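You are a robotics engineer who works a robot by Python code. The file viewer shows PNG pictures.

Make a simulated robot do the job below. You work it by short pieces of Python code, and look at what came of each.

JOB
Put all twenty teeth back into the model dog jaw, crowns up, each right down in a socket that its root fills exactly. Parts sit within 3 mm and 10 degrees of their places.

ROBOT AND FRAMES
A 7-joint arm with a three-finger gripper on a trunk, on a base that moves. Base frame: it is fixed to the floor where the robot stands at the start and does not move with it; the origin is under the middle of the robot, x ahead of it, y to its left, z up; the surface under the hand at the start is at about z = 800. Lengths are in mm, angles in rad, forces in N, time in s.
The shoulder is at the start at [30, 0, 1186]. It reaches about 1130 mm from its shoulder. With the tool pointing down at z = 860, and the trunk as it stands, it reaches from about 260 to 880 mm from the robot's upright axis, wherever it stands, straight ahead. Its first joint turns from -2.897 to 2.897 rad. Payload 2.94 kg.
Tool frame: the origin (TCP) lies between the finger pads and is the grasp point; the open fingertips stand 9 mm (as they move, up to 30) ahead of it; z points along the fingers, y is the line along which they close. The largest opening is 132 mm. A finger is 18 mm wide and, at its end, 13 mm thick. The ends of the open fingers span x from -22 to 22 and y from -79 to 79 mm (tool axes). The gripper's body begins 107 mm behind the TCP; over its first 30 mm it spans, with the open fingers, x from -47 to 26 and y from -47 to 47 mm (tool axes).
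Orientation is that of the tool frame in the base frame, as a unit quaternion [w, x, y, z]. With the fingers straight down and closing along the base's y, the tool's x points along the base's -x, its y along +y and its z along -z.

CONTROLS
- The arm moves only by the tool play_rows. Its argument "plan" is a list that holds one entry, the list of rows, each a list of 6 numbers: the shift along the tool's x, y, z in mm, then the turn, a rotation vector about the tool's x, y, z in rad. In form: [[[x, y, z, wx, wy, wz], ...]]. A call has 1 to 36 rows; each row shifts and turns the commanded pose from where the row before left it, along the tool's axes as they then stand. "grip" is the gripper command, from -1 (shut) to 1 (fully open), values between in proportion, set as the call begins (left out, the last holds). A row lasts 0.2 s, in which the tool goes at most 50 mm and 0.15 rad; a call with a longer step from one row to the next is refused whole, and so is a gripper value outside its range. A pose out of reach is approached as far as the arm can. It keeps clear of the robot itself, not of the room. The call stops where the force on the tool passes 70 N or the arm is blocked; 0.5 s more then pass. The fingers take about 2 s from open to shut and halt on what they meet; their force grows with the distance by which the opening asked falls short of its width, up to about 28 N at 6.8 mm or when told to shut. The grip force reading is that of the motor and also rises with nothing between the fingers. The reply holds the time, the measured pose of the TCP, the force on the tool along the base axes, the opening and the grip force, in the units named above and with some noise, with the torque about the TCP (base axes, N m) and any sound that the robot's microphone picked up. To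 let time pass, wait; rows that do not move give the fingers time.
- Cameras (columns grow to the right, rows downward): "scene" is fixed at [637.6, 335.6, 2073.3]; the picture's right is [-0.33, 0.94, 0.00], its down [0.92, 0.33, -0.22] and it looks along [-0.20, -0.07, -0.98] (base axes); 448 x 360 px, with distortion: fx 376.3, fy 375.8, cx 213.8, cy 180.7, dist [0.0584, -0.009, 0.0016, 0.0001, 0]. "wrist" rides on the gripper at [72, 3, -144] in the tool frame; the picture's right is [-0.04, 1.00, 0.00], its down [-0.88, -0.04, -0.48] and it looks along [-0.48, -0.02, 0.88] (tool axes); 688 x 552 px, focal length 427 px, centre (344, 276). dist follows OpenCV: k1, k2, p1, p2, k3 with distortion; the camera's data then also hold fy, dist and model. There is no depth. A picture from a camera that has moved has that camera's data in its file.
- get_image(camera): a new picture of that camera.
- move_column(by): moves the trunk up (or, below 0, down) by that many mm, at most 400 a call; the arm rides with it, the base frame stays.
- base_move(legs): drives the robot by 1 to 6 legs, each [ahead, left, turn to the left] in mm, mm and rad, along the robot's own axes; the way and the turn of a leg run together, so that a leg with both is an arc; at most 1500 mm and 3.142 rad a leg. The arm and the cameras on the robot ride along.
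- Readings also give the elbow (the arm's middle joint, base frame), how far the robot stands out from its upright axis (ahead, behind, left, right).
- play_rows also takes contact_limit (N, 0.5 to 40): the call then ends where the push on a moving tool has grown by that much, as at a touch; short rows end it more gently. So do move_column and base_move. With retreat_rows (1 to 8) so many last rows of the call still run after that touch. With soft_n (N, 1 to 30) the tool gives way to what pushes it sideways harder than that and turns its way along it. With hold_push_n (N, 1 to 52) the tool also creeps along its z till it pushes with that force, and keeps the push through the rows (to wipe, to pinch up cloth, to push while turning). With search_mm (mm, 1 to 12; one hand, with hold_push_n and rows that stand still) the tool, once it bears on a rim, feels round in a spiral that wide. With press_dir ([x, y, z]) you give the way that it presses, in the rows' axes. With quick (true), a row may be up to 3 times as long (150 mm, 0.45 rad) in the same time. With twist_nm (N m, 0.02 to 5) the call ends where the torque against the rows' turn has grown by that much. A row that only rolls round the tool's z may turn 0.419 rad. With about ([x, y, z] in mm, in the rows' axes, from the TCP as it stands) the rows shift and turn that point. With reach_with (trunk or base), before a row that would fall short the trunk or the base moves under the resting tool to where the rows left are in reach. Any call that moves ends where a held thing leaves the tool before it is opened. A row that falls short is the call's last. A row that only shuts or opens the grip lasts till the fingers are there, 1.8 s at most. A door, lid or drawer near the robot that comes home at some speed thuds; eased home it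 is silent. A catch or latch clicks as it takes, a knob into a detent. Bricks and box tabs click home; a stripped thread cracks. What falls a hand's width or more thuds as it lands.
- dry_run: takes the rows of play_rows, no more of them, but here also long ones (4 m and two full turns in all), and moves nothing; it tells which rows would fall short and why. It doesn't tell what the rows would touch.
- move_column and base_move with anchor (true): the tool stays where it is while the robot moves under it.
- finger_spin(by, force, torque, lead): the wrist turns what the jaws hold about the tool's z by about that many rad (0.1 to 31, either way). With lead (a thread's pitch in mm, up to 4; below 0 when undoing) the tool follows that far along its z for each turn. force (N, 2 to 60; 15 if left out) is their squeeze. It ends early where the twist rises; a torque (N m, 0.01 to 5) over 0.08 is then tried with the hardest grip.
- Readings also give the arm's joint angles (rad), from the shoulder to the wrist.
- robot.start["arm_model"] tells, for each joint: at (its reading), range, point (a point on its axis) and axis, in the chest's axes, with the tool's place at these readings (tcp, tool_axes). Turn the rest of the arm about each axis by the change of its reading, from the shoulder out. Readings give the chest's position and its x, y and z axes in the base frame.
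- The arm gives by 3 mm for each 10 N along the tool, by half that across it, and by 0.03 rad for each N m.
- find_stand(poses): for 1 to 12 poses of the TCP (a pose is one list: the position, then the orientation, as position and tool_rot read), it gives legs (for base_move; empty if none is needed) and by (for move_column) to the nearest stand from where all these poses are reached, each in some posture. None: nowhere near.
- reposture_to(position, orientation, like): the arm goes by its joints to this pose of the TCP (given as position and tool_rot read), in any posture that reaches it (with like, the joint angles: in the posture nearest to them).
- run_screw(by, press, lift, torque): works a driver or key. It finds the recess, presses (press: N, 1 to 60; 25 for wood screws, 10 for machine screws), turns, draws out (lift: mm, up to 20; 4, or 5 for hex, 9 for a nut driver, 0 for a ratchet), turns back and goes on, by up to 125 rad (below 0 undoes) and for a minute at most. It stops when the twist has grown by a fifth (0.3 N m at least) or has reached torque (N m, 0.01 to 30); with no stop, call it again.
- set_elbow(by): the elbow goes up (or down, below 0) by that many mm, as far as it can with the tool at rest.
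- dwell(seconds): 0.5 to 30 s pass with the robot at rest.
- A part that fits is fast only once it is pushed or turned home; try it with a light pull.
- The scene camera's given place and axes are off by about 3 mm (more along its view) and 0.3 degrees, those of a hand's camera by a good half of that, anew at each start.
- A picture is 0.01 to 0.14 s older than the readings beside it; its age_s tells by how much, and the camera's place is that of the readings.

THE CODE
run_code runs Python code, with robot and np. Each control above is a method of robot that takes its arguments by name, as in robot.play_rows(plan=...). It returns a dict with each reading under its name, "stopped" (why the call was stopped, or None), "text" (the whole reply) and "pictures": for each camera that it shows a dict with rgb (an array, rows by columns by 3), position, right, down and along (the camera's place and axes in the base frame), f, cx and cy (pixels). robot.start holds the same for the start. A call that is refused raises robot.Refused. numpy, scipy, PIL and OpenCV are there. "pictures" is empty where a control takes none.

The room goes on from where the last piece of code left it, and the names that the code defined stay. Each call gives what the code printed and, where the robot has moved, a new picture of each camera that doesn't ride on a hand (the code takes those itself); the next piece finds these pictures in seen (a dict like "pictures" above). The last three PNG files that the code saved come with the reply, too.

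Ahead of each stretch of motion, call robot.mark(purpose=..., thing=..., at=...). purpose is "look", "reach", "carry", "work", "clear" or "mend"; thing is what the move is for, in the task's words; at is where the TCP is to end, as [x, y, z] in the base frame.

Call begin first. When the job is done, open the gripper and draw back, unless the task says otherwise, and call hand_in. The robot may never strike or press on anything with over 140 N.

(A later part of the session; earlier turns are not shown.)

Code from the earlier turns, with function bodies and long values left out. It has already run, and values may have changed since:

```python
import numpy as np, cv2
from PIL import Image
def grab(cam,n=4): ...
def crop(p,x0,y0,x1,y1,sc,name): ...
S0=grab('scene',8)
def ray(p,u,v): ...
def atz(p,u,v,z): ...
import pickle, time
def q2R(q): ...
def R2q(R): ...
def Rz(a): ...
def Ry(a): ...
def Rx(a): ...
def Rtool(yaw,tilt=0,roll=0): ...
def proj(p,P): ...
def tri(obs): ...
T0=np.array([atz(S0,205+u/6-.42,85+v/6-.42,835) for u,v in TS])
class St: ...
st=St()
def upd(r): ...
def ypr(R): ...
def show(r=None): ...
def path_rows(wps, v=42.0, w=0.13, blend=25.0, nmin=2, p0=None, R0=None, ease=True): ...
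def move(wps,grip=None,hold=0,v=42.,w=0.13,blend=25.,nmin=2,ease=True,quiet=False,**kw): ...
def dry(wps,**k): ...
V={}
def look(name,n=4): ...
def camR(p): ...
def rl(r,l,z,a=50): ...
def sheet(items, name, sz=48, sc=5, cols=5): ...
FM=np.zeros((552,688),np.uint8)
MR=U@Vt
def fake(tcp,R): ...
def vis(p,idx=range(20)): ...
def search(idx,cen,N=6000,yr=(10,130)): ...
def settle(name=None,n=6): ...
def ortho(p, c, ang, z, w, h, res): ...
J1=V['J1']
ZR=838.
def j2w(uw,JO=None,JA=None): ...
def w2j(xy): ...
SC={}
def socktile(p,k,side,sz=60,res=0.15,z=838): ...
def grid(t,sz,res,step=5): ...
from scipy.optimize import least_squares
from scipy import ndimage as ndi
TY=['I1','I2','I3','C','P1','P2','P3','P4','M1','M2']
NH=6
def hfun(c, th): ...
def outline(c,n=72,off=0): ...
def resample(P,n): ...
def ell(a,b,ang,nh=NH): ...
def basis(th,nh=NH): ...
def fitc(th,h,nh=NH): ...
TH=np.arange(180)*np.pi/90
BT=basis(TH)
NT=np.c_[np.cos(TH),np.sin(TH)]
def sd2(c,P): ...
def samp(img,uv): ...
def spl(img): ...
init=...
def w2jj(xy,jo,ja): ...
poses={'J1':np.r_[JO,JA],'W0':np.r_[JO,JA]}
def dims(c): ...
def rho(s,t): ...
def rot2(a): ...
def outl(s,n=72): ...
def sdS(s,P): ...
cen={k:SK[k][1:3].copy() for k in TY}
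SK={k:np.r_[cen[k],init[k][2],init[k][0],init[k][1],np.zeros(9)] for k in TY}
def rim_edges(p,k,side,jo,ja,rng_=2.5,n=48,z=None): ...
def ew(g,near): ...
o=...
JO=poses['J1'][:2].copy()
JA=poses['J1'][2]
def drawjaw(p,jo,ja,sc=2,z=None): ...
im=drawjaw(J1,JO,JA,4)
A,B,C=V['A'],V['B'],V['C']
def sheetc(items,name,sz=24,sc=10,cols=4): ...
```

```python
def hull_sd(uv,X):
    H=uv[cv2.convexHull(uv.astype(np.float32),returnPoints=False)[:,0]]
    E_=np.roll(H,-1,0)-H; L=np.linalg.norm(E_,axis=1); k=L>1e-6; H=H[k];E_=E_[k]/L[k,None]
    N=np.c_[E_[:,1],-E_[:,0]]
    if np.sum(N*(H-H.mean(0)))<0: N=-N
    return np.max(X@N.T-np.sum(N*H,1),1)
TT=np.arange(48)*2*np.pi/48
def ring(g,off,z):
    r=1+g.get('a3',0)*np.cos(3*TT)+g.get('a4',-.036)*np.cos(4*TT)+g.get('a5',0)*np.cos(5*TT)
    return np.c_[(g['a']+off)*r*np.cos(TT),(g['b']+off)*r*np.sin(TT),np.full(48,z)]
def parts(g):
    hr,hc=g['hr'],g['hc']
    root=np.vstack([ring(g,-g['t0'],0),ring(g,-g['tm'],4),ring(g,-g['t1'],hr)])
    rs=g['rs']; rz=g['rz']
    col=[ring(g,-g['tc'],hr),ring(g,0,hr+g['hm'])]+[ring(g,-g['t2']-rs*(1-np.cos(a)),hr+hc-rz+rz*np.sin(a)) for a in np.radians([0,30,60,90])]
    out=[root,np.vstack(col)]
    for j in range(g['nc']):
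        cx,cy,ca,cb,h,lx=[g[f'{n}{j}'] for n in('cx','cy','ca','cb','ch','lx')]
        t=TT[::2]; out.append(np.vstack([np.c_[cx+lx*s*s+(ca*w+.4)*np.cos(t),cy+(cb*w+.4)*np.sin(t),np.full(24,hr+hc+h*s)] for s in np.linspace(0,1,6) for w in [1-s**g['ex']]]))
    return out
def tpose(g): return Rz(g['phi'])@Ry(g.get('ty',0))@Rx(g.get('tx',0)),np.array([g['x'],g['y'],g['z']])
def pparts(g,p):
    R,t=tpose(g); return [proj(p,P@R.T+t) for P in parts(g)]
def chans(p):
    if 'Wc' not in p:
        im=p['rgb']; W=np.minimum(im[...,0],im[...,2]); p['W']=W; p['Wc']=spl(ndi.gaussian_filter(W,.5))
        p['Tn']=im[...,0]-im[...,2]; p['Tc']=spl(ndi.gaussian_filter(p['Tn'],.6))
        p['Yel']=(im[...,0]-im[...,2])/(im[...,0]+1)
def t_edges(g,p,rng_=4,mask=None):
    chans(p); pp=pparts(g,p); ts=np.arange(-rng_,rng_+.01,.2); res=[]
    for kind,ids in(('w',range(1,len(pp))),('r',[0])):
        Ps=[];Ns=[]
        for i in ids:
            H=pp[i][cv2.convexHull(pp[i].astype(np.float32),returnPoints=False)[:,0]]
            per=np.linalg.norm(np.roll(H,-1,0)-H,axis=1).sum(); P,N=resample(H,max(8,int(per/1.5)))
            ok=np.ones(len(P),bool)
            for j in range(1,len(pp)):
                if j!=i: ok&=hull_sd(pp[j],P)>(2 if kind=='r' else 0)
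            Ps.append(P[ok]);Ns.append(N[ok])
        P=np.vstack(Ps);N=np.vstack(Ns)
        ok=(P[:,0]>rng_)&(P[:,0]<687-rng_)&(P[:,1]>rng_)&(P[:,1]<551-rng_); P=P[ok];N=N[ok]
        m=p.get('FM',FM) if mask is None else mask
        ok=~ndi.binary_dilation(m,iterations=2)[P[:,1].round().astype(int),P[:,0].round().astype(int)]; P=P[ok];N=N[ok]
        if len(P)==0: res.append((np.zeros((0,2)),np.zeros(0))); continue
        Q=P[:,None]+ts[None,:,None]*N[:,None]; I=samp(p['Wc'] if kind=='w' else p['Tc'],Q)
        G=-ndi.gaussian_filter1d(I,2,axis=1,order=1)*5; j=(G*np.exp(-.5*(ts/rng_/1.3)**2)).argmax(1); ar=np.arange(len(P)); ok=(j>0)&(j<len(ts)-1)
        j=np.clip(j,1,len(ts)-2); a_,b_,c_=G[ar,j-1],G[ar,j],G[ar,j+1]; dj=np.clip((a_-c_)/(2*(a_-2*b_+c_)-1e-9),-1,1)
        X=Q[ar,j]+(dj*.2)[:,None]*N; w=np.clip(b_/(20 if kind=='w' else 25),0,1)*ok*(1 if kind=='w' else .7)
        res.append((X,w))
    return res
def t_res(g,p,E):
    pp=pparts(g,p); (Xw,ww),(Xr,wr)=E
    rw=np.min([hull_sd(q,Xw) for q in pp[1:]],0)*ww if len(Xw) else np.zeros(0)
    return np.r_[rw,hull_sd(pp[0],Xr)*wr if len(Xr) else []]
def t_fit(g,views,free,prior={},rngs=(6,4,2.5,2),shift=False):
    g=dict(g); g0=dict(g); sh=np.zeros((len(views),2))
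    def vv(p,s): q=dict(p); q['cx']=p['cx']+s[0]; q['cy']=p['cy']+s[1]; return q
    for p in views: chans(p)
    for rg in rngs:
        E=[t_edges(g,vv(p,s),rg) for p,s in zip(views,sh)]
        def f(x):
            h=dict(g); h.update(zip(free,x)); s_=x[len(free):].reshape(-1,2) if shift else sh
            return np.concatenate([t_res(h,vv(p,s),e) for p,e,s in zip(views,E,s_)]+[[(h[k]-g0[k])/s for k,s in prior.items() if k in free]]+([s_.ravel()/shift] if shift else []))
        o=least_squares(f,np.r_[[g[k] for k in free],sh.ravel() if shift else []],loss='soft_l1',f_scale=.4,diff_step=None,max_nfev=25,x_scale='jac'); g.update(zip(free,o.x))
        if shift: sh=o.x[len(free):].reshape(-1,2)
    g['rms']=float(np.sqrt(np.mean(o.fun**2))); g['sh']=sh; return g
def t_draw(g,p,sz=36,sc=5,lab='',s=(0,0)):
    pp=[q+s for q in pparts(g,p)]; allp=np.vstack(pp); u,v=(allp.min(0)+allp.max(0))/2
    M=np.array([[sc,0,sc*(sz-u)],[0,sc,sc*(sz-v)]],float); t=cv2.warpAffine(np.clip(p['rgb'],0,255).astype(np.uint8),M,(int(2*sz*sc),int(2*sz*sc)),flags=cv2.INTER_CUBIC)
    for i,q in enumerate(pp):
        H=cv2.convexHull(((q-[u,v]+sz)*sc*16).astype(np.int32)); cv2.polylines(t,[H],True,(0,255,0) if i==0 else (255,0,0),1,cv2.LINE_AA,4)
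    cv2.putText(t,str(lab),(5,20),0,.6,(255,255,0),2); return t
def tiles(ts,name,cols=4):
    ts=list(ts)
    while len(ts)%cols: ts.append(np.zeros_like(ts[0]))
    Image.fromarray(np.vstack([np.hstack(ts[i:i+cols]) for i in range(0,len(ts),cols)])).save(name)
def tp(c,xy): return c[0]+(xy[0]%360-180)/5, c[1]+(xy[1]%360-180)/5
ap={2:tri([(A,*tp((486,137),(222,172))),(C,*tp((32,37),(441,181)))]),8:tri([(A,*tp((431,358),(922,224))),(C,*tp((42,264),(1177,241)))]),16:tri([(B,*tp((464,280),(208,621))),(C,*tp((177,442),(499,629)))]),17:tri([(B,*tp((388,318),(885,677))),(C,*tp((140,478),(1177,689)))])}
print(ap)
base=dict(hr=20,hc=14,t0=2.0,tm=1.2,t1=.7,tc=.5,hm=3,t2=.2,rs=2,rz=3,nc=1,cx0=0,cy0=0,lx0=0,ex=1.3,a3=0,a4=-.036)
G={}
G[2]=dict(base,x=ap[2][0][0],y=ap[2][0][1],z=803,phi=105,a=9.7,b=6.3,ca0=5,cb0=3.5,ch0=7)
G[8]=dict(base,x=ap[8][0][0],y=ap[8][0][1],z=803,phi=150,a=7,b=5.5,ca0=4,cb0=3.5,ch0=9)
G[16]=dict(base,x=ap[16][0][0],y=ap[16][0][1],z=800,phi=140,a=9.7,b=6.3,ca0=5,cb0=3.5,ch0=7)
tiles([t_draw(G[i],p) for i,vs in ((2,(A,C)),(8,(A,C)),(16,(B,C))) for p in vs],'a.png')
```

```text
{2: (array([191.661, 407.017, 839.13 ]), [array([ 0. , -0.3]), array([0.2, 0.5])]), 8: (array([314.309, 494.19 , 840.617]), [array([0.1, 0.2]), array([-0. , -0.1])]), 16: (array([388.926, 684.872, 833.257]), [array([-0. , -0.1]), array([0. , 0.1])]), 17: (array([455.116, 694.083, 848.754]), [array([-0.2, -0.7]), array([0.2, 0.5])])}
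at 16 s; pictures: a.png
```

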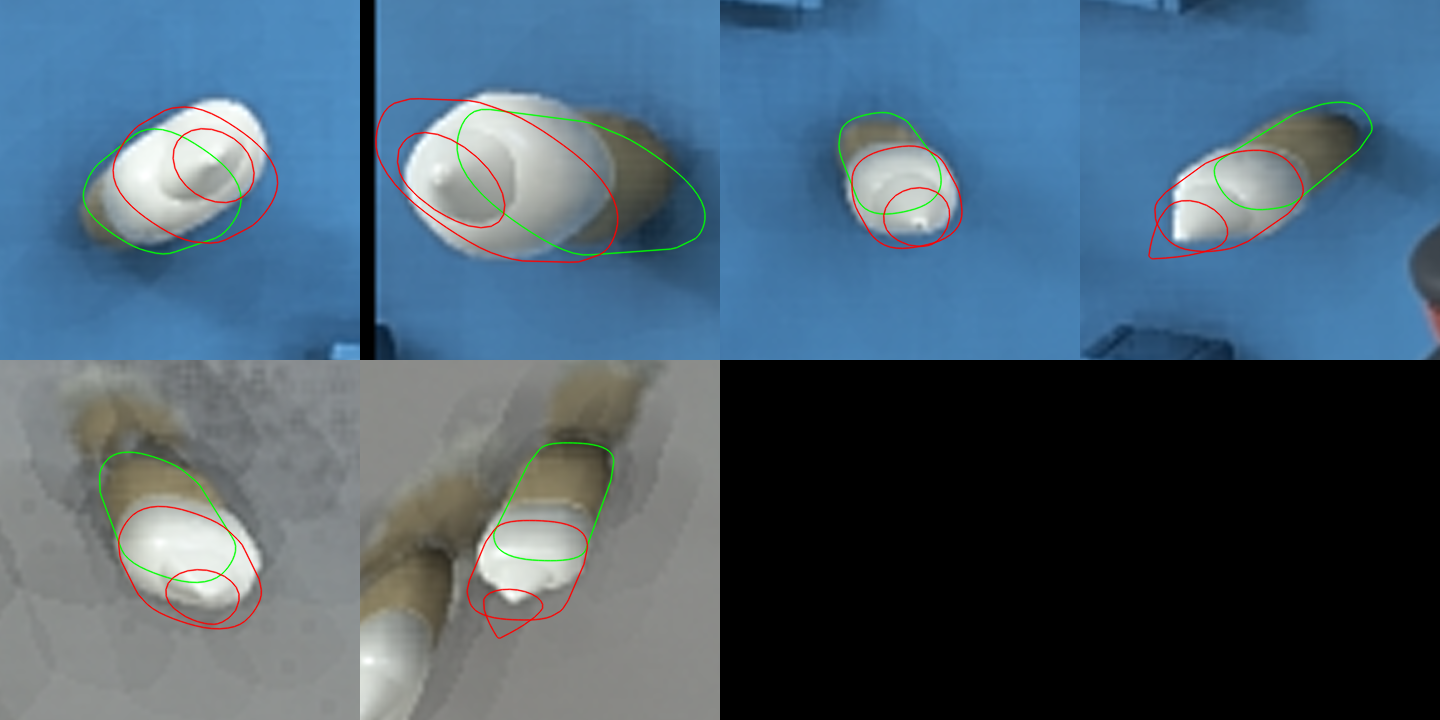

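```python
G[2].update(phi=178,z=806,hr=15,hc=12,ch0=6); G[8].update(z=806,hr=15,hc=12,ch0=7.5); G[16].update(z=800,hr=15,hc=12,ch0=6)
free=['x','y','z','phi','a','b','hr','hc','ch0','t0','t1','tc','rs','t2','ca0','cb0']
prior=dict(z=3,hr=4,hc=4,ch0=2,t0=.7,t1=.5,tc=.3,rs=1,t2=.3,ca0=.5,cb0=.5)
ts=[]
for i,vs in ((2,(A,C)),(8,(A,C)),(16,(B,C))):
    G[i]=t_fit(G[i],vs,free,prior); print(i,{k:round(G[i][k],2) for k in free+['rms']})
    ts+=[t_draw(G[i],p) for p in vs]
tiles(ts,'a.png')
```

```text
2 {'x': np.float64(191.64), 'y': np.float64(406.19), 'z': np.float64(807.01), 'phi': np.float64(170.5), 'a': np.float64(10.35), 'b': np.float64(6.98), 'hr': np.float64(14.17), 'hc': np.float64(10.57), 'ch0': np.float64(6.0), 't0': np.float64(2.2), 't1': np.float64(0.71), 'tc': np.float64(0.82), 'rs': np.float64(1.61), 't2': np.float64(0.13), 'ca0': np.float64(5.0), 'cb0': np.float64(3.5), 'rms': 0.3}
8 {'x': np.float64(314.42), 'y': np.float64(494.11), 'z': np.float64(806.59), 'phi': np.float64(137.74), 'a': np.float64(7.47), 'b': np.float64(5.75), 'hr': np.float64(14.53), 'hc': np.float64(11.15), 'ch0': np.float64(8.47), 't0': np.float64(2.02), 't1': np.float64(0.69), 'tc': np.float64(0.58), 'rs': np.float64(2.31), 't2': np.float64(0.2), 'ca0': np.float64(4.27), 'cb0': np.float64(3.55), 'rms': 0.2}
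16 {'x': np.float64(388.28), 'y': np.float64(684.27), 'z': np.float64(801.51), 'phi': np.float64(147.65), 'a': np.float64(9.72), 'b': np.float64(6.3), 'hr': np.float64(13.98), 'hc': np.float64(12.51), 'ch0': np.float64(6.12), 't0': np.float64(2.38), 't1': np.float64(0.66), 'tc': np.float64(1.2), 'rs': np.float64(2.23), 't2': np.float64(-0.38), 'ca0': np.float64(5.02), 'cb0': np.float64(3.49), 'rms': 0.46}
at 16 s; pictures: a.png
```

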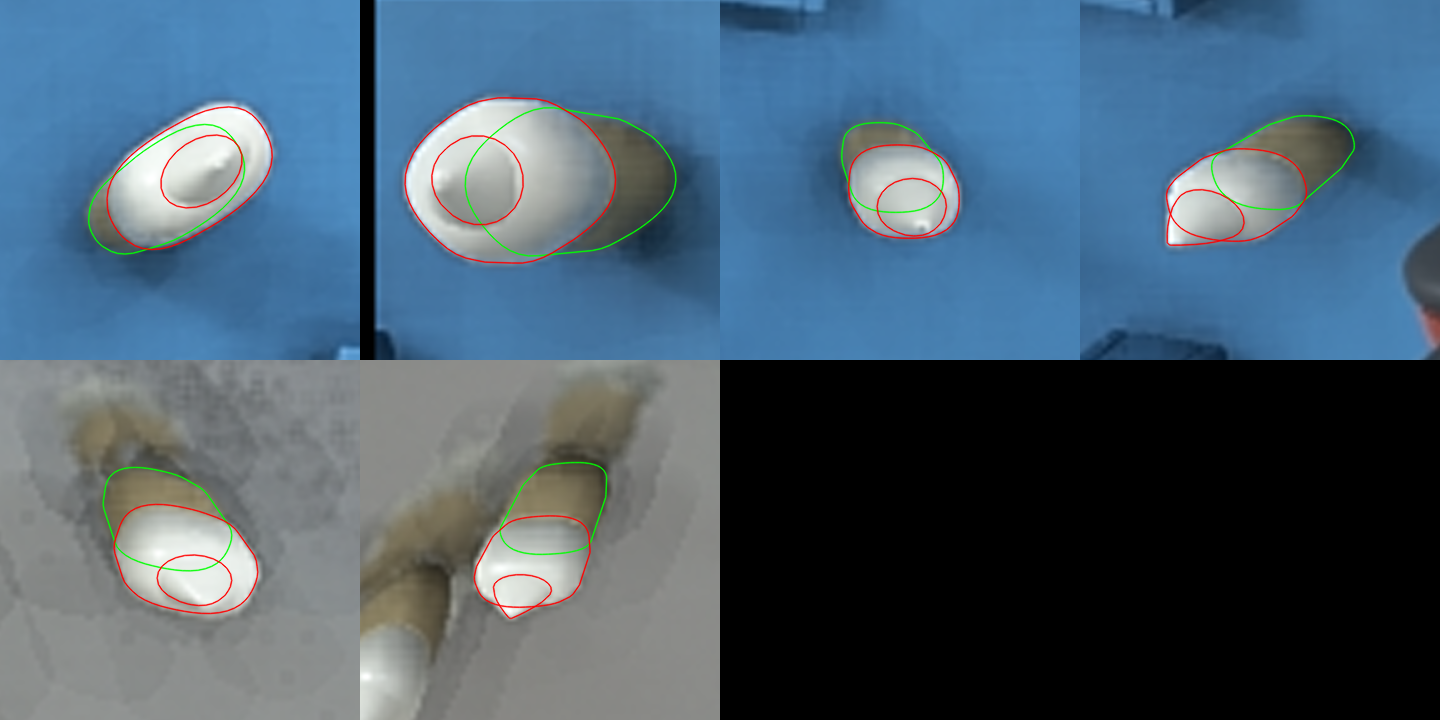

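```python
ZT,ZTR=800.5,806.0
base=dict(hr=14.8,hc=11.3,t0=2.1,tm=1.3,t1=.7,tc=.7,hm=3,t2=.15,rs=2,rz=3,nc=1,cx0=0,cy0=0,lx0=0,ex=1.3,a3=0,a4=-.036)
def cusp(j,cx,cy,ca,cb,h,lx=0): return {f'cx{j}':cx,f'cy{j}':cy,f'ca{j}':ca,f'cb{j}':cb,f'ch{j}':h,f'lx{j}':lx}
TM={'I1':dict(base,a=7.4,b=5.75,**{k:v for k,v in cusp(0,0,0,4.3,3.5,8.3).items() if k not in base}),}
def mk(a,b,cs,**k):
    g=dict(base); g.update(a=a,b=b,nc=len(cs)); 
    for j,c in enumerate(cs): g.update(cusp(j,*c))
    g.update(k); return g
TM={'I1':mk(7.4,5.75,[(0,0,4.3,3.5,8.3)]),'I2':mk(8.6,7,[(0,0,5.5,4.3,10)]),'I3':mk(10.1,8.5,[(0,0,7,5.3,14)]),
 'P1':mk(10.2,6.8,[(0,0,5,3.5,6)]),'P2':mk(14,7.4,[(0,0,7,4.3,9)]),'P3':mk(17,8.7,[(0,0,8,5.3,11)]),
 'C':mk(15.4,9.9,[(0,0,11.5,7.5,48,8)],a3=.075,a4=-.027,a5=-.013,ex=1.6),'P4':mk(24.6,11.3,[(-8,0,12,9,22),(12,0,7,5.5,14)],a3=.084,a4=-.019,a5=-.014),
 'M1':mk(15.5,16.3,[(-8,7,4.5,4,8),(7.5,5,4.5,4,8),(-2,-8,3.5,3,5)],a3=.07,a4=-.03,a5=-.016),'M2':mk(13.7,10.4,[(5,0,2.5,2.5,4),(-5,0,2.5,2.5,4)],a4=-.04)}
KIND={8:'I1',9:'I1',18:'I2',0:'I2',11:'I3',14:'I3',2:'P1',16:'P1',12:'P2',15:'P2',7:'P3',13:'P3',4:'C',6:'C',5:'P4',17:'P4',10:'M1',19:'M1',1:'M2',3:'M2'}
ONT=[12,13,14,15,16,17,18,19]
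ini={1:('A',140),3:('A',95),4:('AC',185),5:('A',-40),6:('A',20),7:('A',30),9:('BC',45),10:('C',150),11:('C',185),13:('C',55),14:('B',90),15:('B',25),17:('BC',190),18:('B',60),19:('B',75)}
ts=[]
for i,(vs,ph) in ini.items():
    vs=[V[v] for v in vs]; g=dict(TM[KIND[i]],x=T0[i][0],y=T0[i][1],z=ZT if i in ONT else ZTR,phi=ph)
    # centre on the white blob first
    p=vs[-1]; chans(p); c=proj(p,[g['x'],g['y'],g['z']+24])[0]; lab,n=ndi.label(p['W']>185); 
    cs=np.array(ndi.center_of_mass(p['W']>185,lab,range(1,n+1)))[:,::-1]; sz=ndi.sum(p['W']>185,lab,range(1,n+1)); d=np.linalg.norm(cs-c,axis=1)+1000*(sz<60); j=d.argmin()
    if KIND[i]!='C' and i!=13: g['x'],g['y']=atz(p,*cs[j],g['z']+24)[:2]
    best=None
    for dp in (-40,0,40):
        h=t_fit(dict(g,phi=ph+dp),vs,['x','y','phi'],rngs=(8,5,3))
        if best is None or h['rms']<best['rms']: best=h
    fr=['x','y','phi','a','b','ch0']+(['lx0','cx0'] if KIND[i] in('C','P4') else [])
    G[i]=t_fit(best,vs,fr,dict(a=1,b=1,ch0=4,lx0=6,cx0=2),rngs=(4,3,2))
    print(i,KIND[i],{k:round(float(G[i][k]),1) for k in fr},round(G[i]['rms'],2))
    ts+=[t_draw(G[i],p,sz=50,sc=3,lab=f'{i} {KIND[i]}') for p in vs]
tiles(ts,'a.png',5)
```

```text
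1 M2 {'x': 145.1, 'y': 370.4, 'phi': 124.9, 'a': 14.0, 'b': 10.3, 'ch0': 4.0} 0.17
3 M2 {'x': 295.7, 'y': 280.8, 'phi': 95.3, 'a': 13.8, 'b': 10.6, 'ch0': 4.0} 0.16
4 C {'x': 237.3, 'y': 480.9, 'phi': 176.2, 'a': 15.2, 'b': 9.4, 'ch0': 66.0, 'lx0': 13.4, 'cx0': -1.4} 0.55
5 P4 {'x': 304.0, 'y': 409.0, 'phi': -49.0, 'a': 24.9, 'b': 11.5, 'ch0': 22.0, 'lx0': 0.0, 'cx0': -8.0} 0.25
6 C {'x': 345.3, 'y': 364.5, 'phi': 0.7, 'a': 15.8, 'b': 10.2, 'ch0': 47.4, 'lx0': 9.6, 'cx0': 3.4} 0.32
7 P3 {'x': 376.8, 'y': 442.9, 'phi': 22.5, 'a': 17.2, 'b': 9.0, 'ch0': 11.0} 0.26
9 I1 {'x': 239.2, 'y': 670.2, 'phi': 19.2, 'a': 7.4, 'b': 5.7, 'ch0': 7.8} 0.32
10 M1 {'x': 69.4, 'y': 538.2, 'phi': 140.6, 'a': 16.6, 'b': 15.2, 'ch0': 8.0} 0.86
11 I3 {'x': 21.7, 'y': 583.0, 'phi': 176.1, 'a': 10.1, 'b': 8.6, 'ch0': 14.0} 0.17
13 P3 {'x': -79.6, 'y': 672.7, 'phi': 66.4, 'a': 17.1, 'b': 10.2, 'ch0': 11.0} 0.43
14 I3 {'x': 529.7, 'y': 502.3, 'phi': 130.0, 'a': 7.7, 'b': 8.5, 'ch0': 14.6} 0.39
15 P2 {'x': 586.3, 'y': 534.2, 'phi': 11.6, 'a': 14.0, 'b': 7.7, 'ch0': 9.0} 0.19
17 P4 {'x': 452.2, 'y': 693.6, 'phi': 195.6, 'a': 24.6, 'b': 10.9, 'ch0': 25.3, 'lx0': 9.1, 'cx0': -8.1} 0.58
18 I2 {'x': 531.5, 'y': 680.0, 'phi': 33.3, 'a': 8.5, 'b': 7.1, 'ch0': 11.6} 0.17
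19 M1 {'x': 373.2, 'y': 832.1, 'phi': 86.8, 'a': 16.6, 'b': 16.1, 'ch0': 8.0} 0.57
at 16 s; pictures: a.png
```

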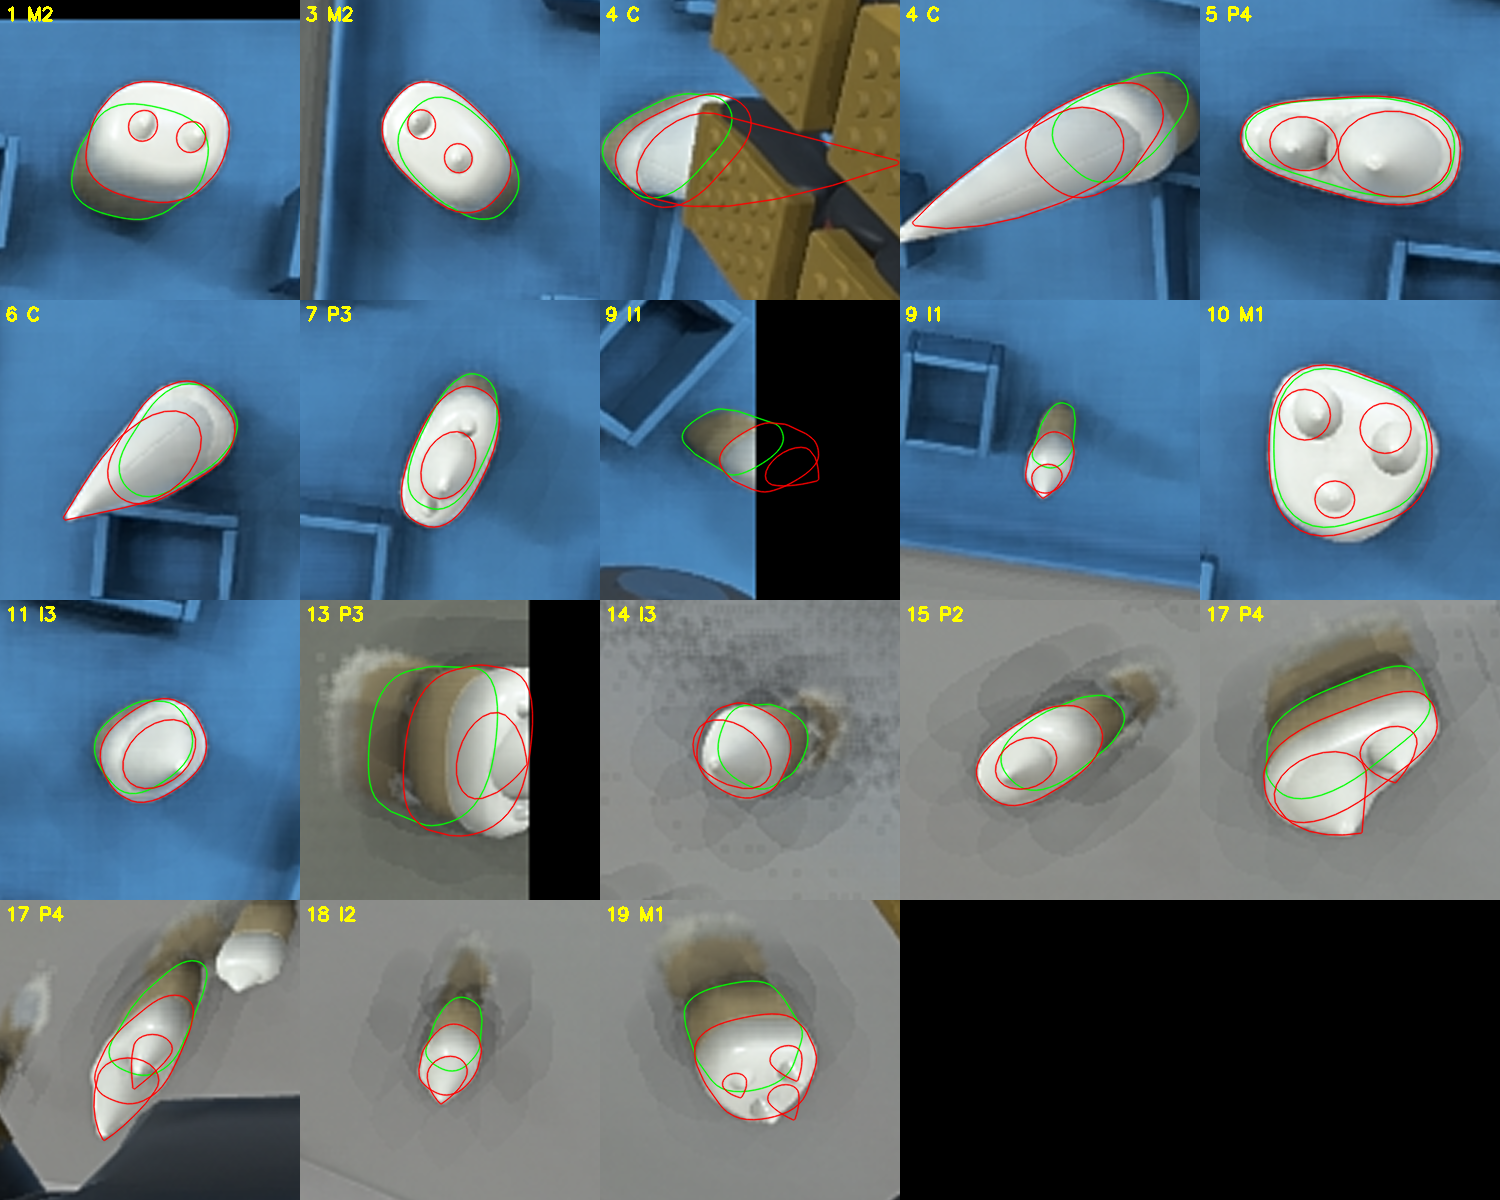

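```python
KIND[14]='I2';KIND[0]='I3'
G[14]=t_fit(dict(TM['I2'],x=529.7,y=502.3,z=ZT,phi=40),[B],['x','y','phi','a','b']); print({k:round(float(G[14][k]),2) for k in ('x','y','phi','a','b','rms')})
from skimage import measure
```

```text
{'x': 529.41, 'y': 502.76, 'phi': 40.65, 'a': 8.59, 'b': 7.09, 'rms': 0.19}
Traceback (most recent call last):
  File "code23", line 4, in <module>
    from skimage import measure
ModuleNotFoundError: No module named 'skimage'
at 16 s; pictures: none, as the robot has not moved
```

```python
def crown_outline(i,p,zc):
    chans(p); g=G[i]; c=proj(p,[g['x'],g['y'],zc])[0]; out=[]
    for a in np.radians(np.arange(0,360,4)):
        rs=np.arange(5,60,.1); Q=c+rs[:,None]*[np.cos(a),np.sin(a)]; I=samp(p['Wc'],Q); j=np.argmax(I<140); out.append(atz(p,*Q[j],zc)[:2])
    return np.array(out)
X10=crown_outline(10,C,ZTR+21); X5=crown_outline(5,A,ZTR+20)
def match(X,k):
    res=[]
    for s in(1,-1):
        for a0 in range(0,360,30):
            def f(x): return sdS(SK[k],((X-X.mean(0))@rot2(x[2]))*[s,1]+SK[k][:2]+x[:2])-x[3]
            o=least_squares(f,[0,0,a0,.5]); res.append((round(np.std(o.fun),2),s,round(o.x[2]%360),round(o.x[3],2)))
    return sorted(set(res))
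print(match(X10,'M1')); print(match(X5,'P4'))
t=np.zeros((600,1200,3),np.uint8)
for P,c in ((X10-X10.mean(0),(200,300)),(outl(SK['M1'])-SK['M1'][:2],(600,300)),((outl(SK['M1'])-SK['M1'][:2])*[-1,1],(1000,300))):
    if c[0]>200: P=j2w(P)-JO
    cv2.polylines(t,[np.int32(P[:,::-1]*10+c)],True,(255,255,255),2)
Image.fromarray(t).save('a.png')
```

```text
[(np.float64(2.35), 1, 289, np.float64(-0.23)), (np.float64(2.47), -1, 295, np.float64(-0.24)), (np.float64(2.53), -1, 43, np.float64(-0.35)), (np.float64(2.66), 1, 35, np.float64(-0.36)), (np.float64(2.7), -1, 101, np.float64(-0.27)), (np.float64(2.72), 1, 95, np.float64(-0.31)), (np.float64(2.73), -1, 133, np.float64(-0.36)), (np.float64(2.76), 1, 328, np.float64(-0.3)), (np.float64(2.77), 1, 126, np.float64(-0.37)), (np.float64(2.84), -1, 337, np.float64(-0.32)), (np.float64(2.84), 1, 181, np.float64(-0.4)), (np.float64(2.88), -1, 195, np.float64(-0.41))]
[(np.float64(2.3), 1, 230, np.float64(-0.74)), (np.float64(2.32), -1, 191, np.float64(-0.74)), (np.float64(3.32), -1, 11, np.float64(-1.08)), (np.float64(3.33), 1, 50, np.float64(-1.07)), (np.float64(4.1), 1, 258, np.float64(0.14)), (np.float64(4.14), 1, 1, np.float64(0.99)), (np.float64(4.48), -1, 143, np.float64(1.09)), (np.float64(4.64), 1, 175, np.float64(1.21)), (np.float64(4.65), -1, 229, np.float64(-0.21)), (np.float64(4.65), 1, 268, np.float64(-0.23)), (np.float64(4.67), 1, 113, np.float64(1.48)), (np.float64(4.8), -1, 88, np.float64(2.08)), (np.float64(5.06), 1, 327, np.float64(1.27)), (np.float64(5.23), -1, 297, np.float64(0.73)), (np.float64(5.62), -1, 259, np.float64(0.75))]
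at 16 s; pictures: a.png
```

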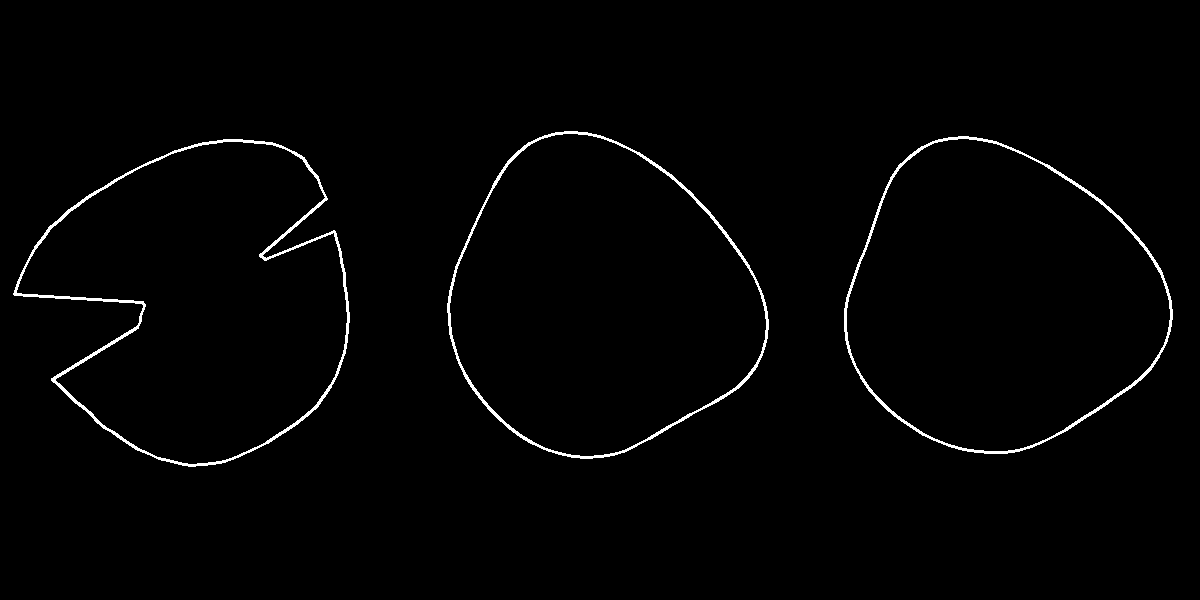

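```python
def crown_outline(i,p,zc,rmax=48):
    chans(p); g=G[i]; c=proj(p,[g['x'],g['y'],zc])[0]; out=[]
    for a in np.radians(np.arange(0,360,4)):
        rs=np.arange(rmax,5,-.1); Q=c+rs[:,None]*[np.cos(a),np.sin(a)]; I=samp(p['Wc'],Q); j=np.argmax(I>150); out.append(atz(p,*Q[j],zc)[:2])
    return np.array(out)
X10=crown_outline(10,C,ZTR+21); X5=crown_outline(5,A,ZTR+20)
print([tuple(map(float,x)) for x in match(X10,'M1')[:6]]); print([tuple(map(float,x)) for x in match(X5,'P4')[:4]])
def symfit(X,ph):
    def sh(x): return np.r_[x[:5],0,x[5],0,x[6],0,x[7],0,x[8],0]
    o=least_squares(lambda x:sdS(sh(x),X),np.r_[X.mean(0),ph,15,15,.07,-.03,0,0]); return o.x.round(3),np.std(o.fun).round(2)
print(symfit(X10,60)); print(symfit(X5,-49)); print(symfit(outl(SK['M1']),95)); print(symfit(outl(SK['P4']),70)); print(symfit(outl(SK['C']),80))
```

```text
[(0.19, 1.0, 295.0, 0.47), (0.24, -1.0, 302.0, 0.48), (0.8, -1.0, 175.0, 0.47), (0.85, 1.0, 58.0, 0.5), (0.88, 1.0, 175.0, 0.49), (0.9, -1.0, 58.0, 0.51)]
[(1.18, -1.0, 203.0, 0.31), (1.19, 1.0, 242.0, 0.31), (1.7, -1.0, 23.0, 0.32), (1.7, 1.0, 62.0, 0.32)]
(array([ 69.481, 538.312,  28.59 ,  15.389,  16.456,   0.067,  -0.026,  -0.015,   0.004]), np.float64(0.11))
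(array([303.772, 408.57 , -47.756,  25.095,  10.992,   0.056,  -0.047,   0.008,   0.025]), np.float64(1.05))
(array([90.031, 94.061, 93.186, 15.066, 15.813,  0.07 , -0.03 , -0.017,  0.005]), np.float64(0.14))
(array([81.005, 47.023, 70.455, 24.094, 10.759,  0.084, -0.019, -0.014,  0.006]), np.float64(0.01))
(array([ 56.003, -89.486,  79.529,  14.915,   9.394,   0.076,  -0.027,  -0.013,   0.001]), np.float64(0.05))
at 16 s; pictures: none, as the robot has not moved
```

```python
TM['M1']=mk(15.4,16.45,[(-5.5,8,4.5,4.5,8),(-5.5,-8,4.5,4.5,8),(7.5,0,3.5,3.5,5)],a3=.067,a4=-.026,a5=-.015)
G[10]=dict(TM['M1'],x=69.5,y=538.3,z=ZTR,phi=28.6)
G[19]=t_fit(dict(TM['M1'],x=373.2,y=832.1,z=ZT,phi=-30),[B],['x','y','phi']); print({k:round(float(G[19][k]),2) for k in ('x','y','phi','rms')})
robot.mark(purpose='reach',thing='teeth (stand facing the table)',at=[float(x) for x in st.mp])
r=robot.base_move(legs=[[-35,38,0],[0,0,0.65]],anchor=True); upd(r); print(r['text'])
```

```text
{'x': 373.27, 'y': 831.58, 'phi': -37.33, 'rms': 0.28}
t: 22.7
position: [95.0, 577.5, 956.8]
tool_rot: [-0.001, -0.459, 0.888, -0.001]
wrist_force: [0.5, -0.1, -0.5]
ft_torque: [0.0, 0.01, -0.05]
opening: 131.9
grasp_force: 0.1
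joint angles: [-0.712, 0.257, 0.543, 1.698, 0.0, 0.642, 0.414]
elbow: [40.5, 299.6, 1532.8]
trunk travel left (down, up): [-255.0, 285.0]
robot x, y, heading: [-35.7, 34.7, 0.652]
stands out: [501.0, 301.0, 438.0, 270.0]
chest position: [-34.4, 43.8, 1189.7]
chest axes: [[0.7912, 0.6115, -0.0037], [-0.6115, 0.7912, -0.0036], [0.0008, 0.0051, 1.0]]
at 23 s; pictures: scene
```

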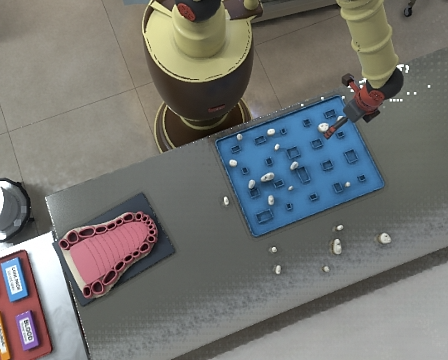

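```python
st.p=st.mp.copy(); st.R=st.mR.copy()
time.sleep(1); p=look('C2'); print(p['R'].T@(p['position']-p['tcp']))
for i in (11,10,9,2):
    try:
        a=t_fit(G[i],[C],['x','y','phi']); b=t_fit(G[i],[p],['x','y','phi'],rngs=(8,5,3,2)); print(i,[round(b[k]-a[k],2) for k in('x','y','phi')],round(b['rms'],2))
    except Exception as e: print(i,e)
for nm,P,yw in (('13',[-80,673,846],66),('19',[373,832,846],53),('19h',[373,832,900],53),('M2R',[843,-13,870],-30),('M2Rh',[843,-13,910],-30),('0',[200,273,850],50)):
    print(nm,robot.dry_run(plan=[path_rows([(P,Rtool(yw))])])['text'])
```

```text
[  71.722    2.631 -144.609]
11 [np.float64(1.58), np.float64(-0.57), np.float64(0.31)] 0.19
10 [np.float64(1.8), np.float64(-0.68), np.float64(0.37)] 0.4
9 [np.float64(2.34), np.float64(0.1), np.float64(-0.09)] 0.28
2 [np.float64(2.04), np.float64(-0.73), np.float64(0.49)] 0.15
13 every row is in reach
19 every row is in reach
19h every row is in reach
M2R every row is in reach
M2Rh every row is in reach
0 every row is in reach
at 23 s; pictures: scene
```

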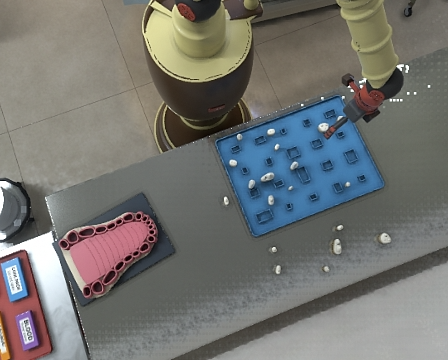

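```python
def gr(op): return float(np.clip(op/66.-1,-1,1))
def move(wps,grip=None,hold=0,v=42.,w=0.13,blend=25.,nmin=2,ease=True,quiet=False,**kw):
    rows=path_rows(wps,v,w,blend,nmin,ease=ease)+[[0.]*6]*hold
    assert len(rows)<=36,len(rows)
    if grip is not None: kw['grip']=float(grip)
    r=robot.play_rows(plan=[rows],**kw); upd(r)
    short=[k for k in r if 'out of reach' in k]
    if r['stopped'] or short: st.p=st.mp.copy(); st.R=st.mR.copy(); print(r['text'])
    else: st.p=np.array(wps[-1][0],float); st.R=wps[-1][1]
    if not quiet: show(r)
    return r
def mark(purpose,thing,at): robot.mark(purpose=purpose,thing=thing,at=[float(x) for x in at])
g=G[2]; R=Rtool(g['phi']-180); hov=np.array([g['x']+1,g['y'],885.])
mark('reach','first premolar tooth',[g['x'],g['y'],853])
move([(hov+[-8,14,50],R),(hov,R)],grip=gr(36)); p=settle('h2'); show()
crop(p,0,0,688,552,2,'a.png');
```

```text
t 25.4 pos [192.5, 406.9, 884.9] ypr [-9.52 -0.12 -0.1 ] F [0.6, -1.1, -0.1] op 35.4 gf 0.1 stopped None
t 26.4 pos [192.4, 406.7, 884.6] ypr [-9.52 -0.24 -0.1 ] F [0.4, 0.0, -0.4] op 35.4 gf 0.0 stopped None
at 26 s; pictures: scene, a.png
```

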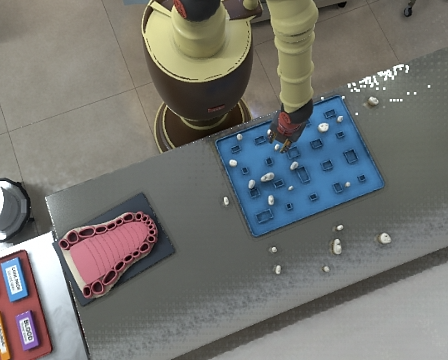

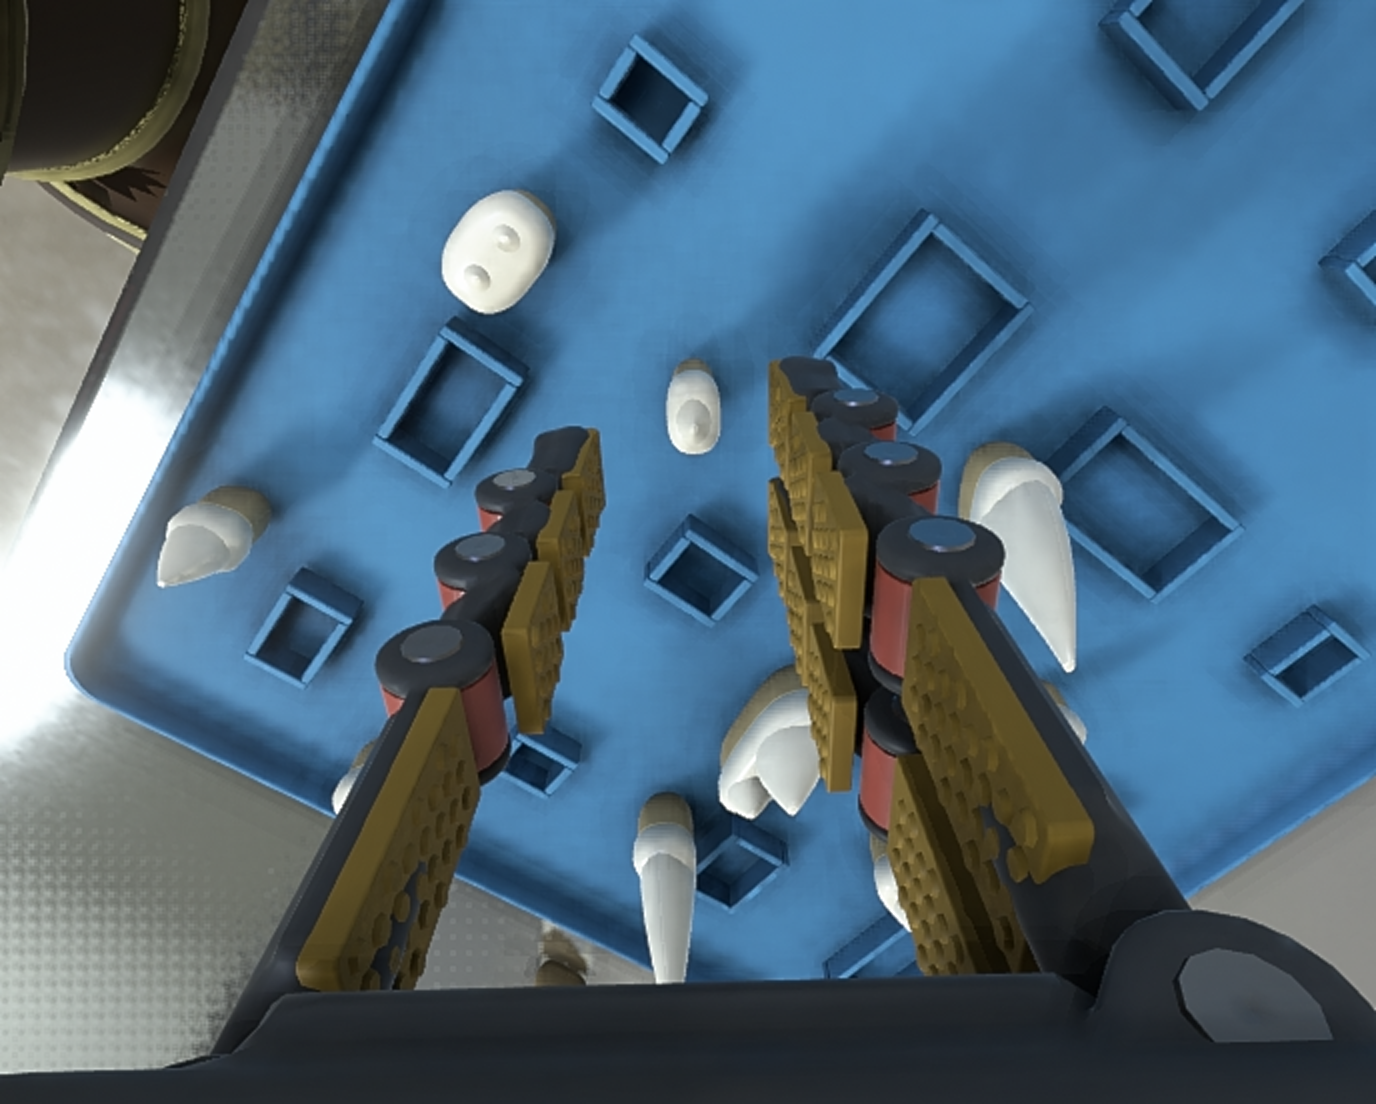

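```python
CAM=np.array([72.,3.2,-143.4])
def toolpose(p):
    R=camR(p)@MR.T; return np.array(p['position'])-R@CAM,R
TC=dict(position=CAM,right=MR[:,0],down=MR[:,1],along=MR[:,2],f=427.2,cx=344.,cy=276.)
im=crop(p,260,165,420,295,9,'a.png')
im=crop(V['W0'],110,225,200,325,8,'b.png'); im=crop(V['W0'],490,180,580,340,6,'c.png')
print(toolpose(p)[0],p['tcp'],p['cp'],ypr(toolpose(p)[1]))
```

```text
[192.014 406.804 884.527] [192.4 406.7 884.6] [192.642 406.193 885.   ] [-9.46 -0.34 -0.03]
at 26 s; pictures: a.png, b.png, c.png
```

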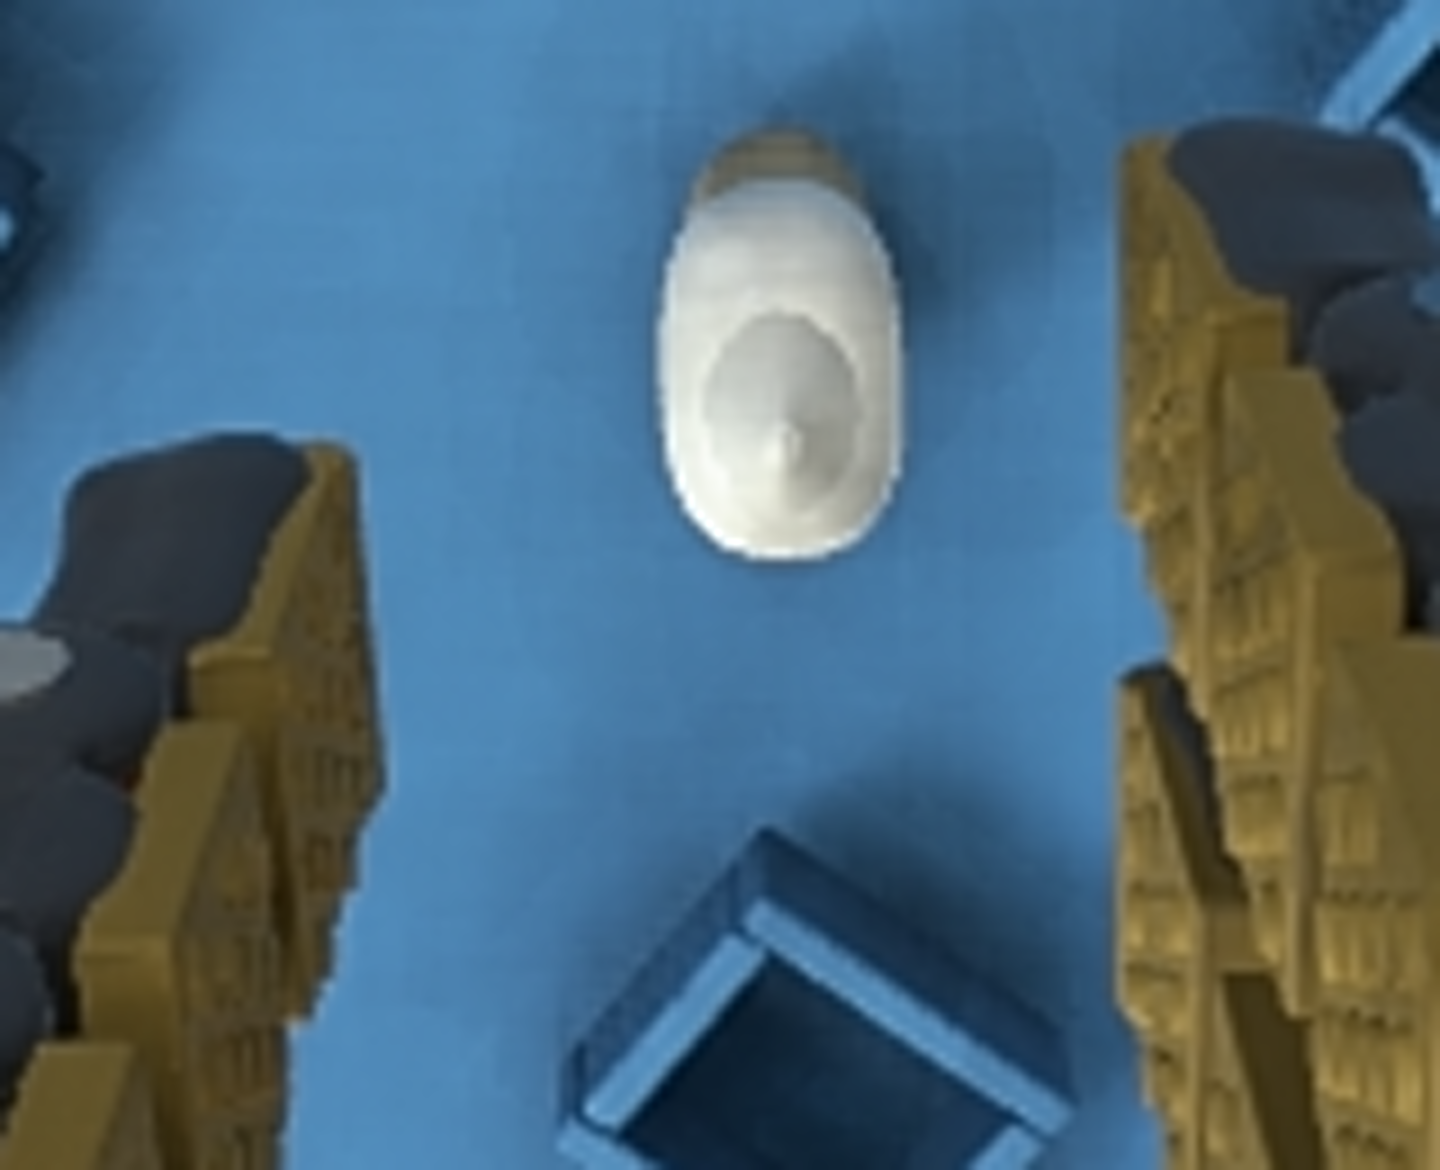

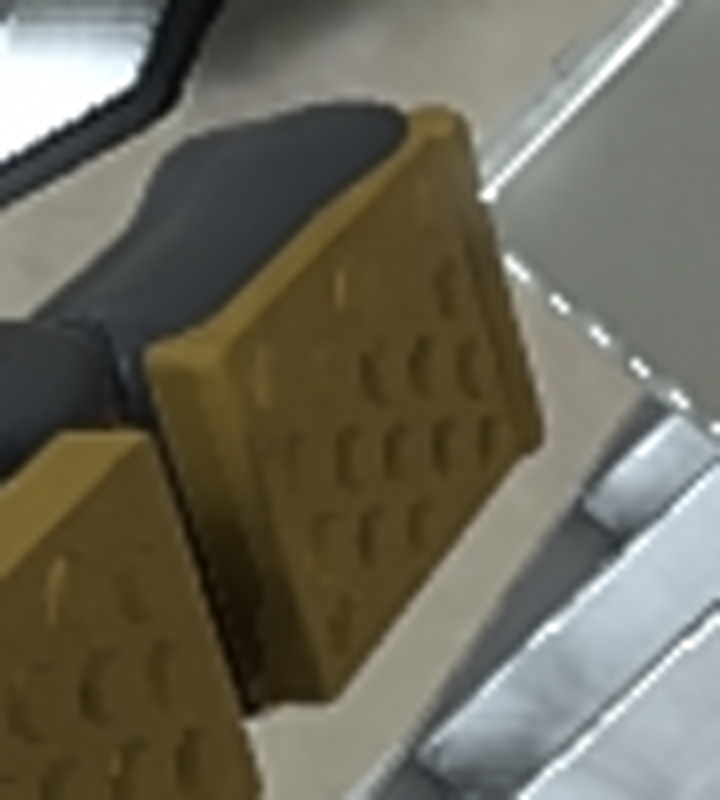

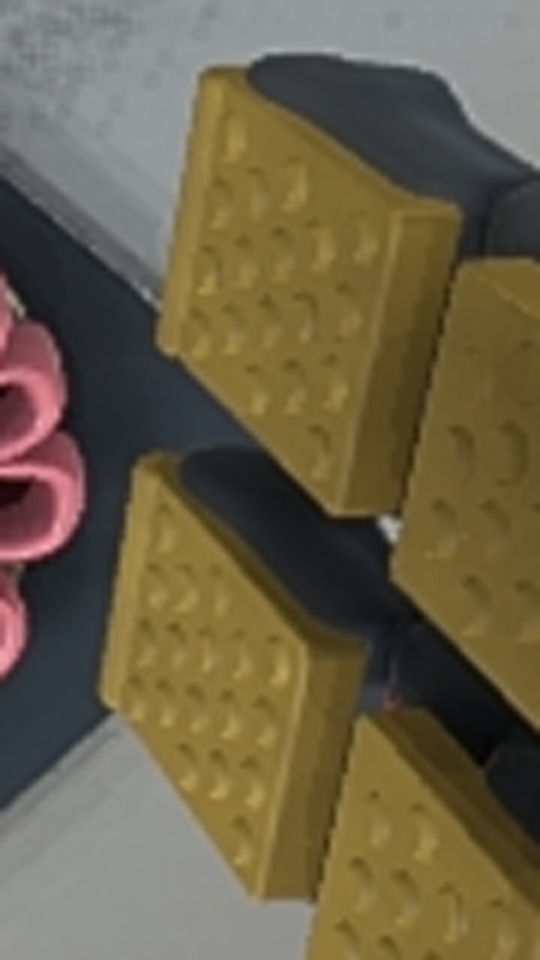

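```python
def un(pts,o,s): return (np.array(pts,float)+.5)/s-.5+o
Uo=np.vstack([un([(463,110),(543,443)],(110,225),8),un([(202,70),(157,345),(135,458),(100,703)],(490,180),6)])
Uc=un([(357,447),(385,785),(1121,142),(1119,512),(1119,680),(1118,1000)],(260,165),9)
def corners(op,zt,w,s): return np.array([[w,-op/2,zt],[-w,-op/2,zt],[s+w,op/2,zt],[s-w,op/2,zt],[-s+w,op/2,zt],[-s-w,op/2,zt]])
def f(x): return np.r_[(proj(TC,corners(131.9,x[3],x[5],x[6])+[x[0],x[1],0])-Uo).ravel(),(proj(TC,corners(35.4+x[2],x[4],x[5],x[6])+[x[0],x[1],0])-Uc).ravel()]
o=least_squares(f,[0,0,0,9,29,8.5,13]); print(o.x,o.fun.round(1))
print(np.sqrt(np.diag(np.linalg.inv(o.jac.T@o.jac)))*.4)
def fmask(p):
    im=p['rgb']; blue=(im[...,2]-im[...,0])>35
    return None
p['FM']=np.zeros((552,688),np.uint8); p['FM'][487:]=1
cv2.fillPoly(p['FM'],[np.array([(300,212),(265,213),(235,245),(185,325),(105,530),(200,500),(275,368),(304,255)]),np.array([(383,177),(420,177),(505,270),(600,460),(450,490),(408,395),(383,280)])],1)
g=t_fit(G[2],[p],['x','y','phi','a','b']); print({k:round(float(g[k]),2) for k in('x','y','z','phi','a','b','rms')})
g2=t_fit(dict(g,a=10.3,b=6.95),[p],['x','y','phi','z']); print({k:round(float(g2[k]),2) for k in('x','y','z','phi','a','b','rms')})
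ts=[t_draw(g,p)]
G[0]=t_fit(dict(TM['I3'],x=199,y=272,z=ZTR,phi=50),[p],['x','y','phi','ch0'],rngs=(10,6,4,2)); print({k:round(float(G[0][k]),2) for k in('x','y','phi','ch0','rms')}); ts.append(t_draw(G[0],p))
for i in (1,):
    h=t_fit(G[i],[p,A],['x','y','z','phi','a','b','hr','hc'],dict(hr=1,hc=2)); print(i,{k:round(float(h[k]),2) for k in('x','y','z','phi','a','b','hr','hc','rms')}); ts.append(t_draw(h,p))
tiles(ts,'a.png')
print(tri([(A,*un([(470,552)],(0,0),2)[0])]+[(p,*un([(672,1010)],(0,0),2)[0])]))
print(tri([(C,*un([(42,446)],(0,0),2)[0])]+[(p,*un([(1068,670)],(0,0),2)[0])]))
```

```text
[ 1.408 -0.836  0.39   5.817 27.207  8.912 13.05 ] [-0.2  1.   0.5  0.4 -0.3 -0.5 -0.1 -0.4  0.5  0.5  0.1 -0.9 -0.5  0.1  0.2  0.9 -0.3 -0.3 -0.1  0.  -0.  -0.7  0.1 -0.1]
[0.089 0.049 0.151 0.151 0.281 0.051 0.063]
{'x': 189.96, 'y': 408.28, 'z': 807.01, 'phi': 170.54, 'a': 10.3, 'b': 6.95, 'rms': 0.21}
{'x': 189.92, 'y': 408.28, 'z': 807.13, 'phi': 170.54, 'a': 10.3, 'b': 6.95, 'rms': 0.21}
{'x': 197.6, 'y': 275.11, 'phi': 54.44, 'ch0': 19.85, 'rms': 0.51}
1 {'x': 144.55, 'y': 371.85, 'z': 805.85, 'phi': 124.68, 'a': 14.92, 'b': 10.59, 'hr': 14.72, 'hc': 5.68, 'rms': 0.59}
(array([362.246, 364.446, 865.463]), [array([0.7, 1.2]), array([-1.4,  0. ])])
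(array([244.826, 478.023, 881.059]), [array([ 1.7, -1.3]), array([0.8, 2.5])])
at 26 s; pictures: a.png
```

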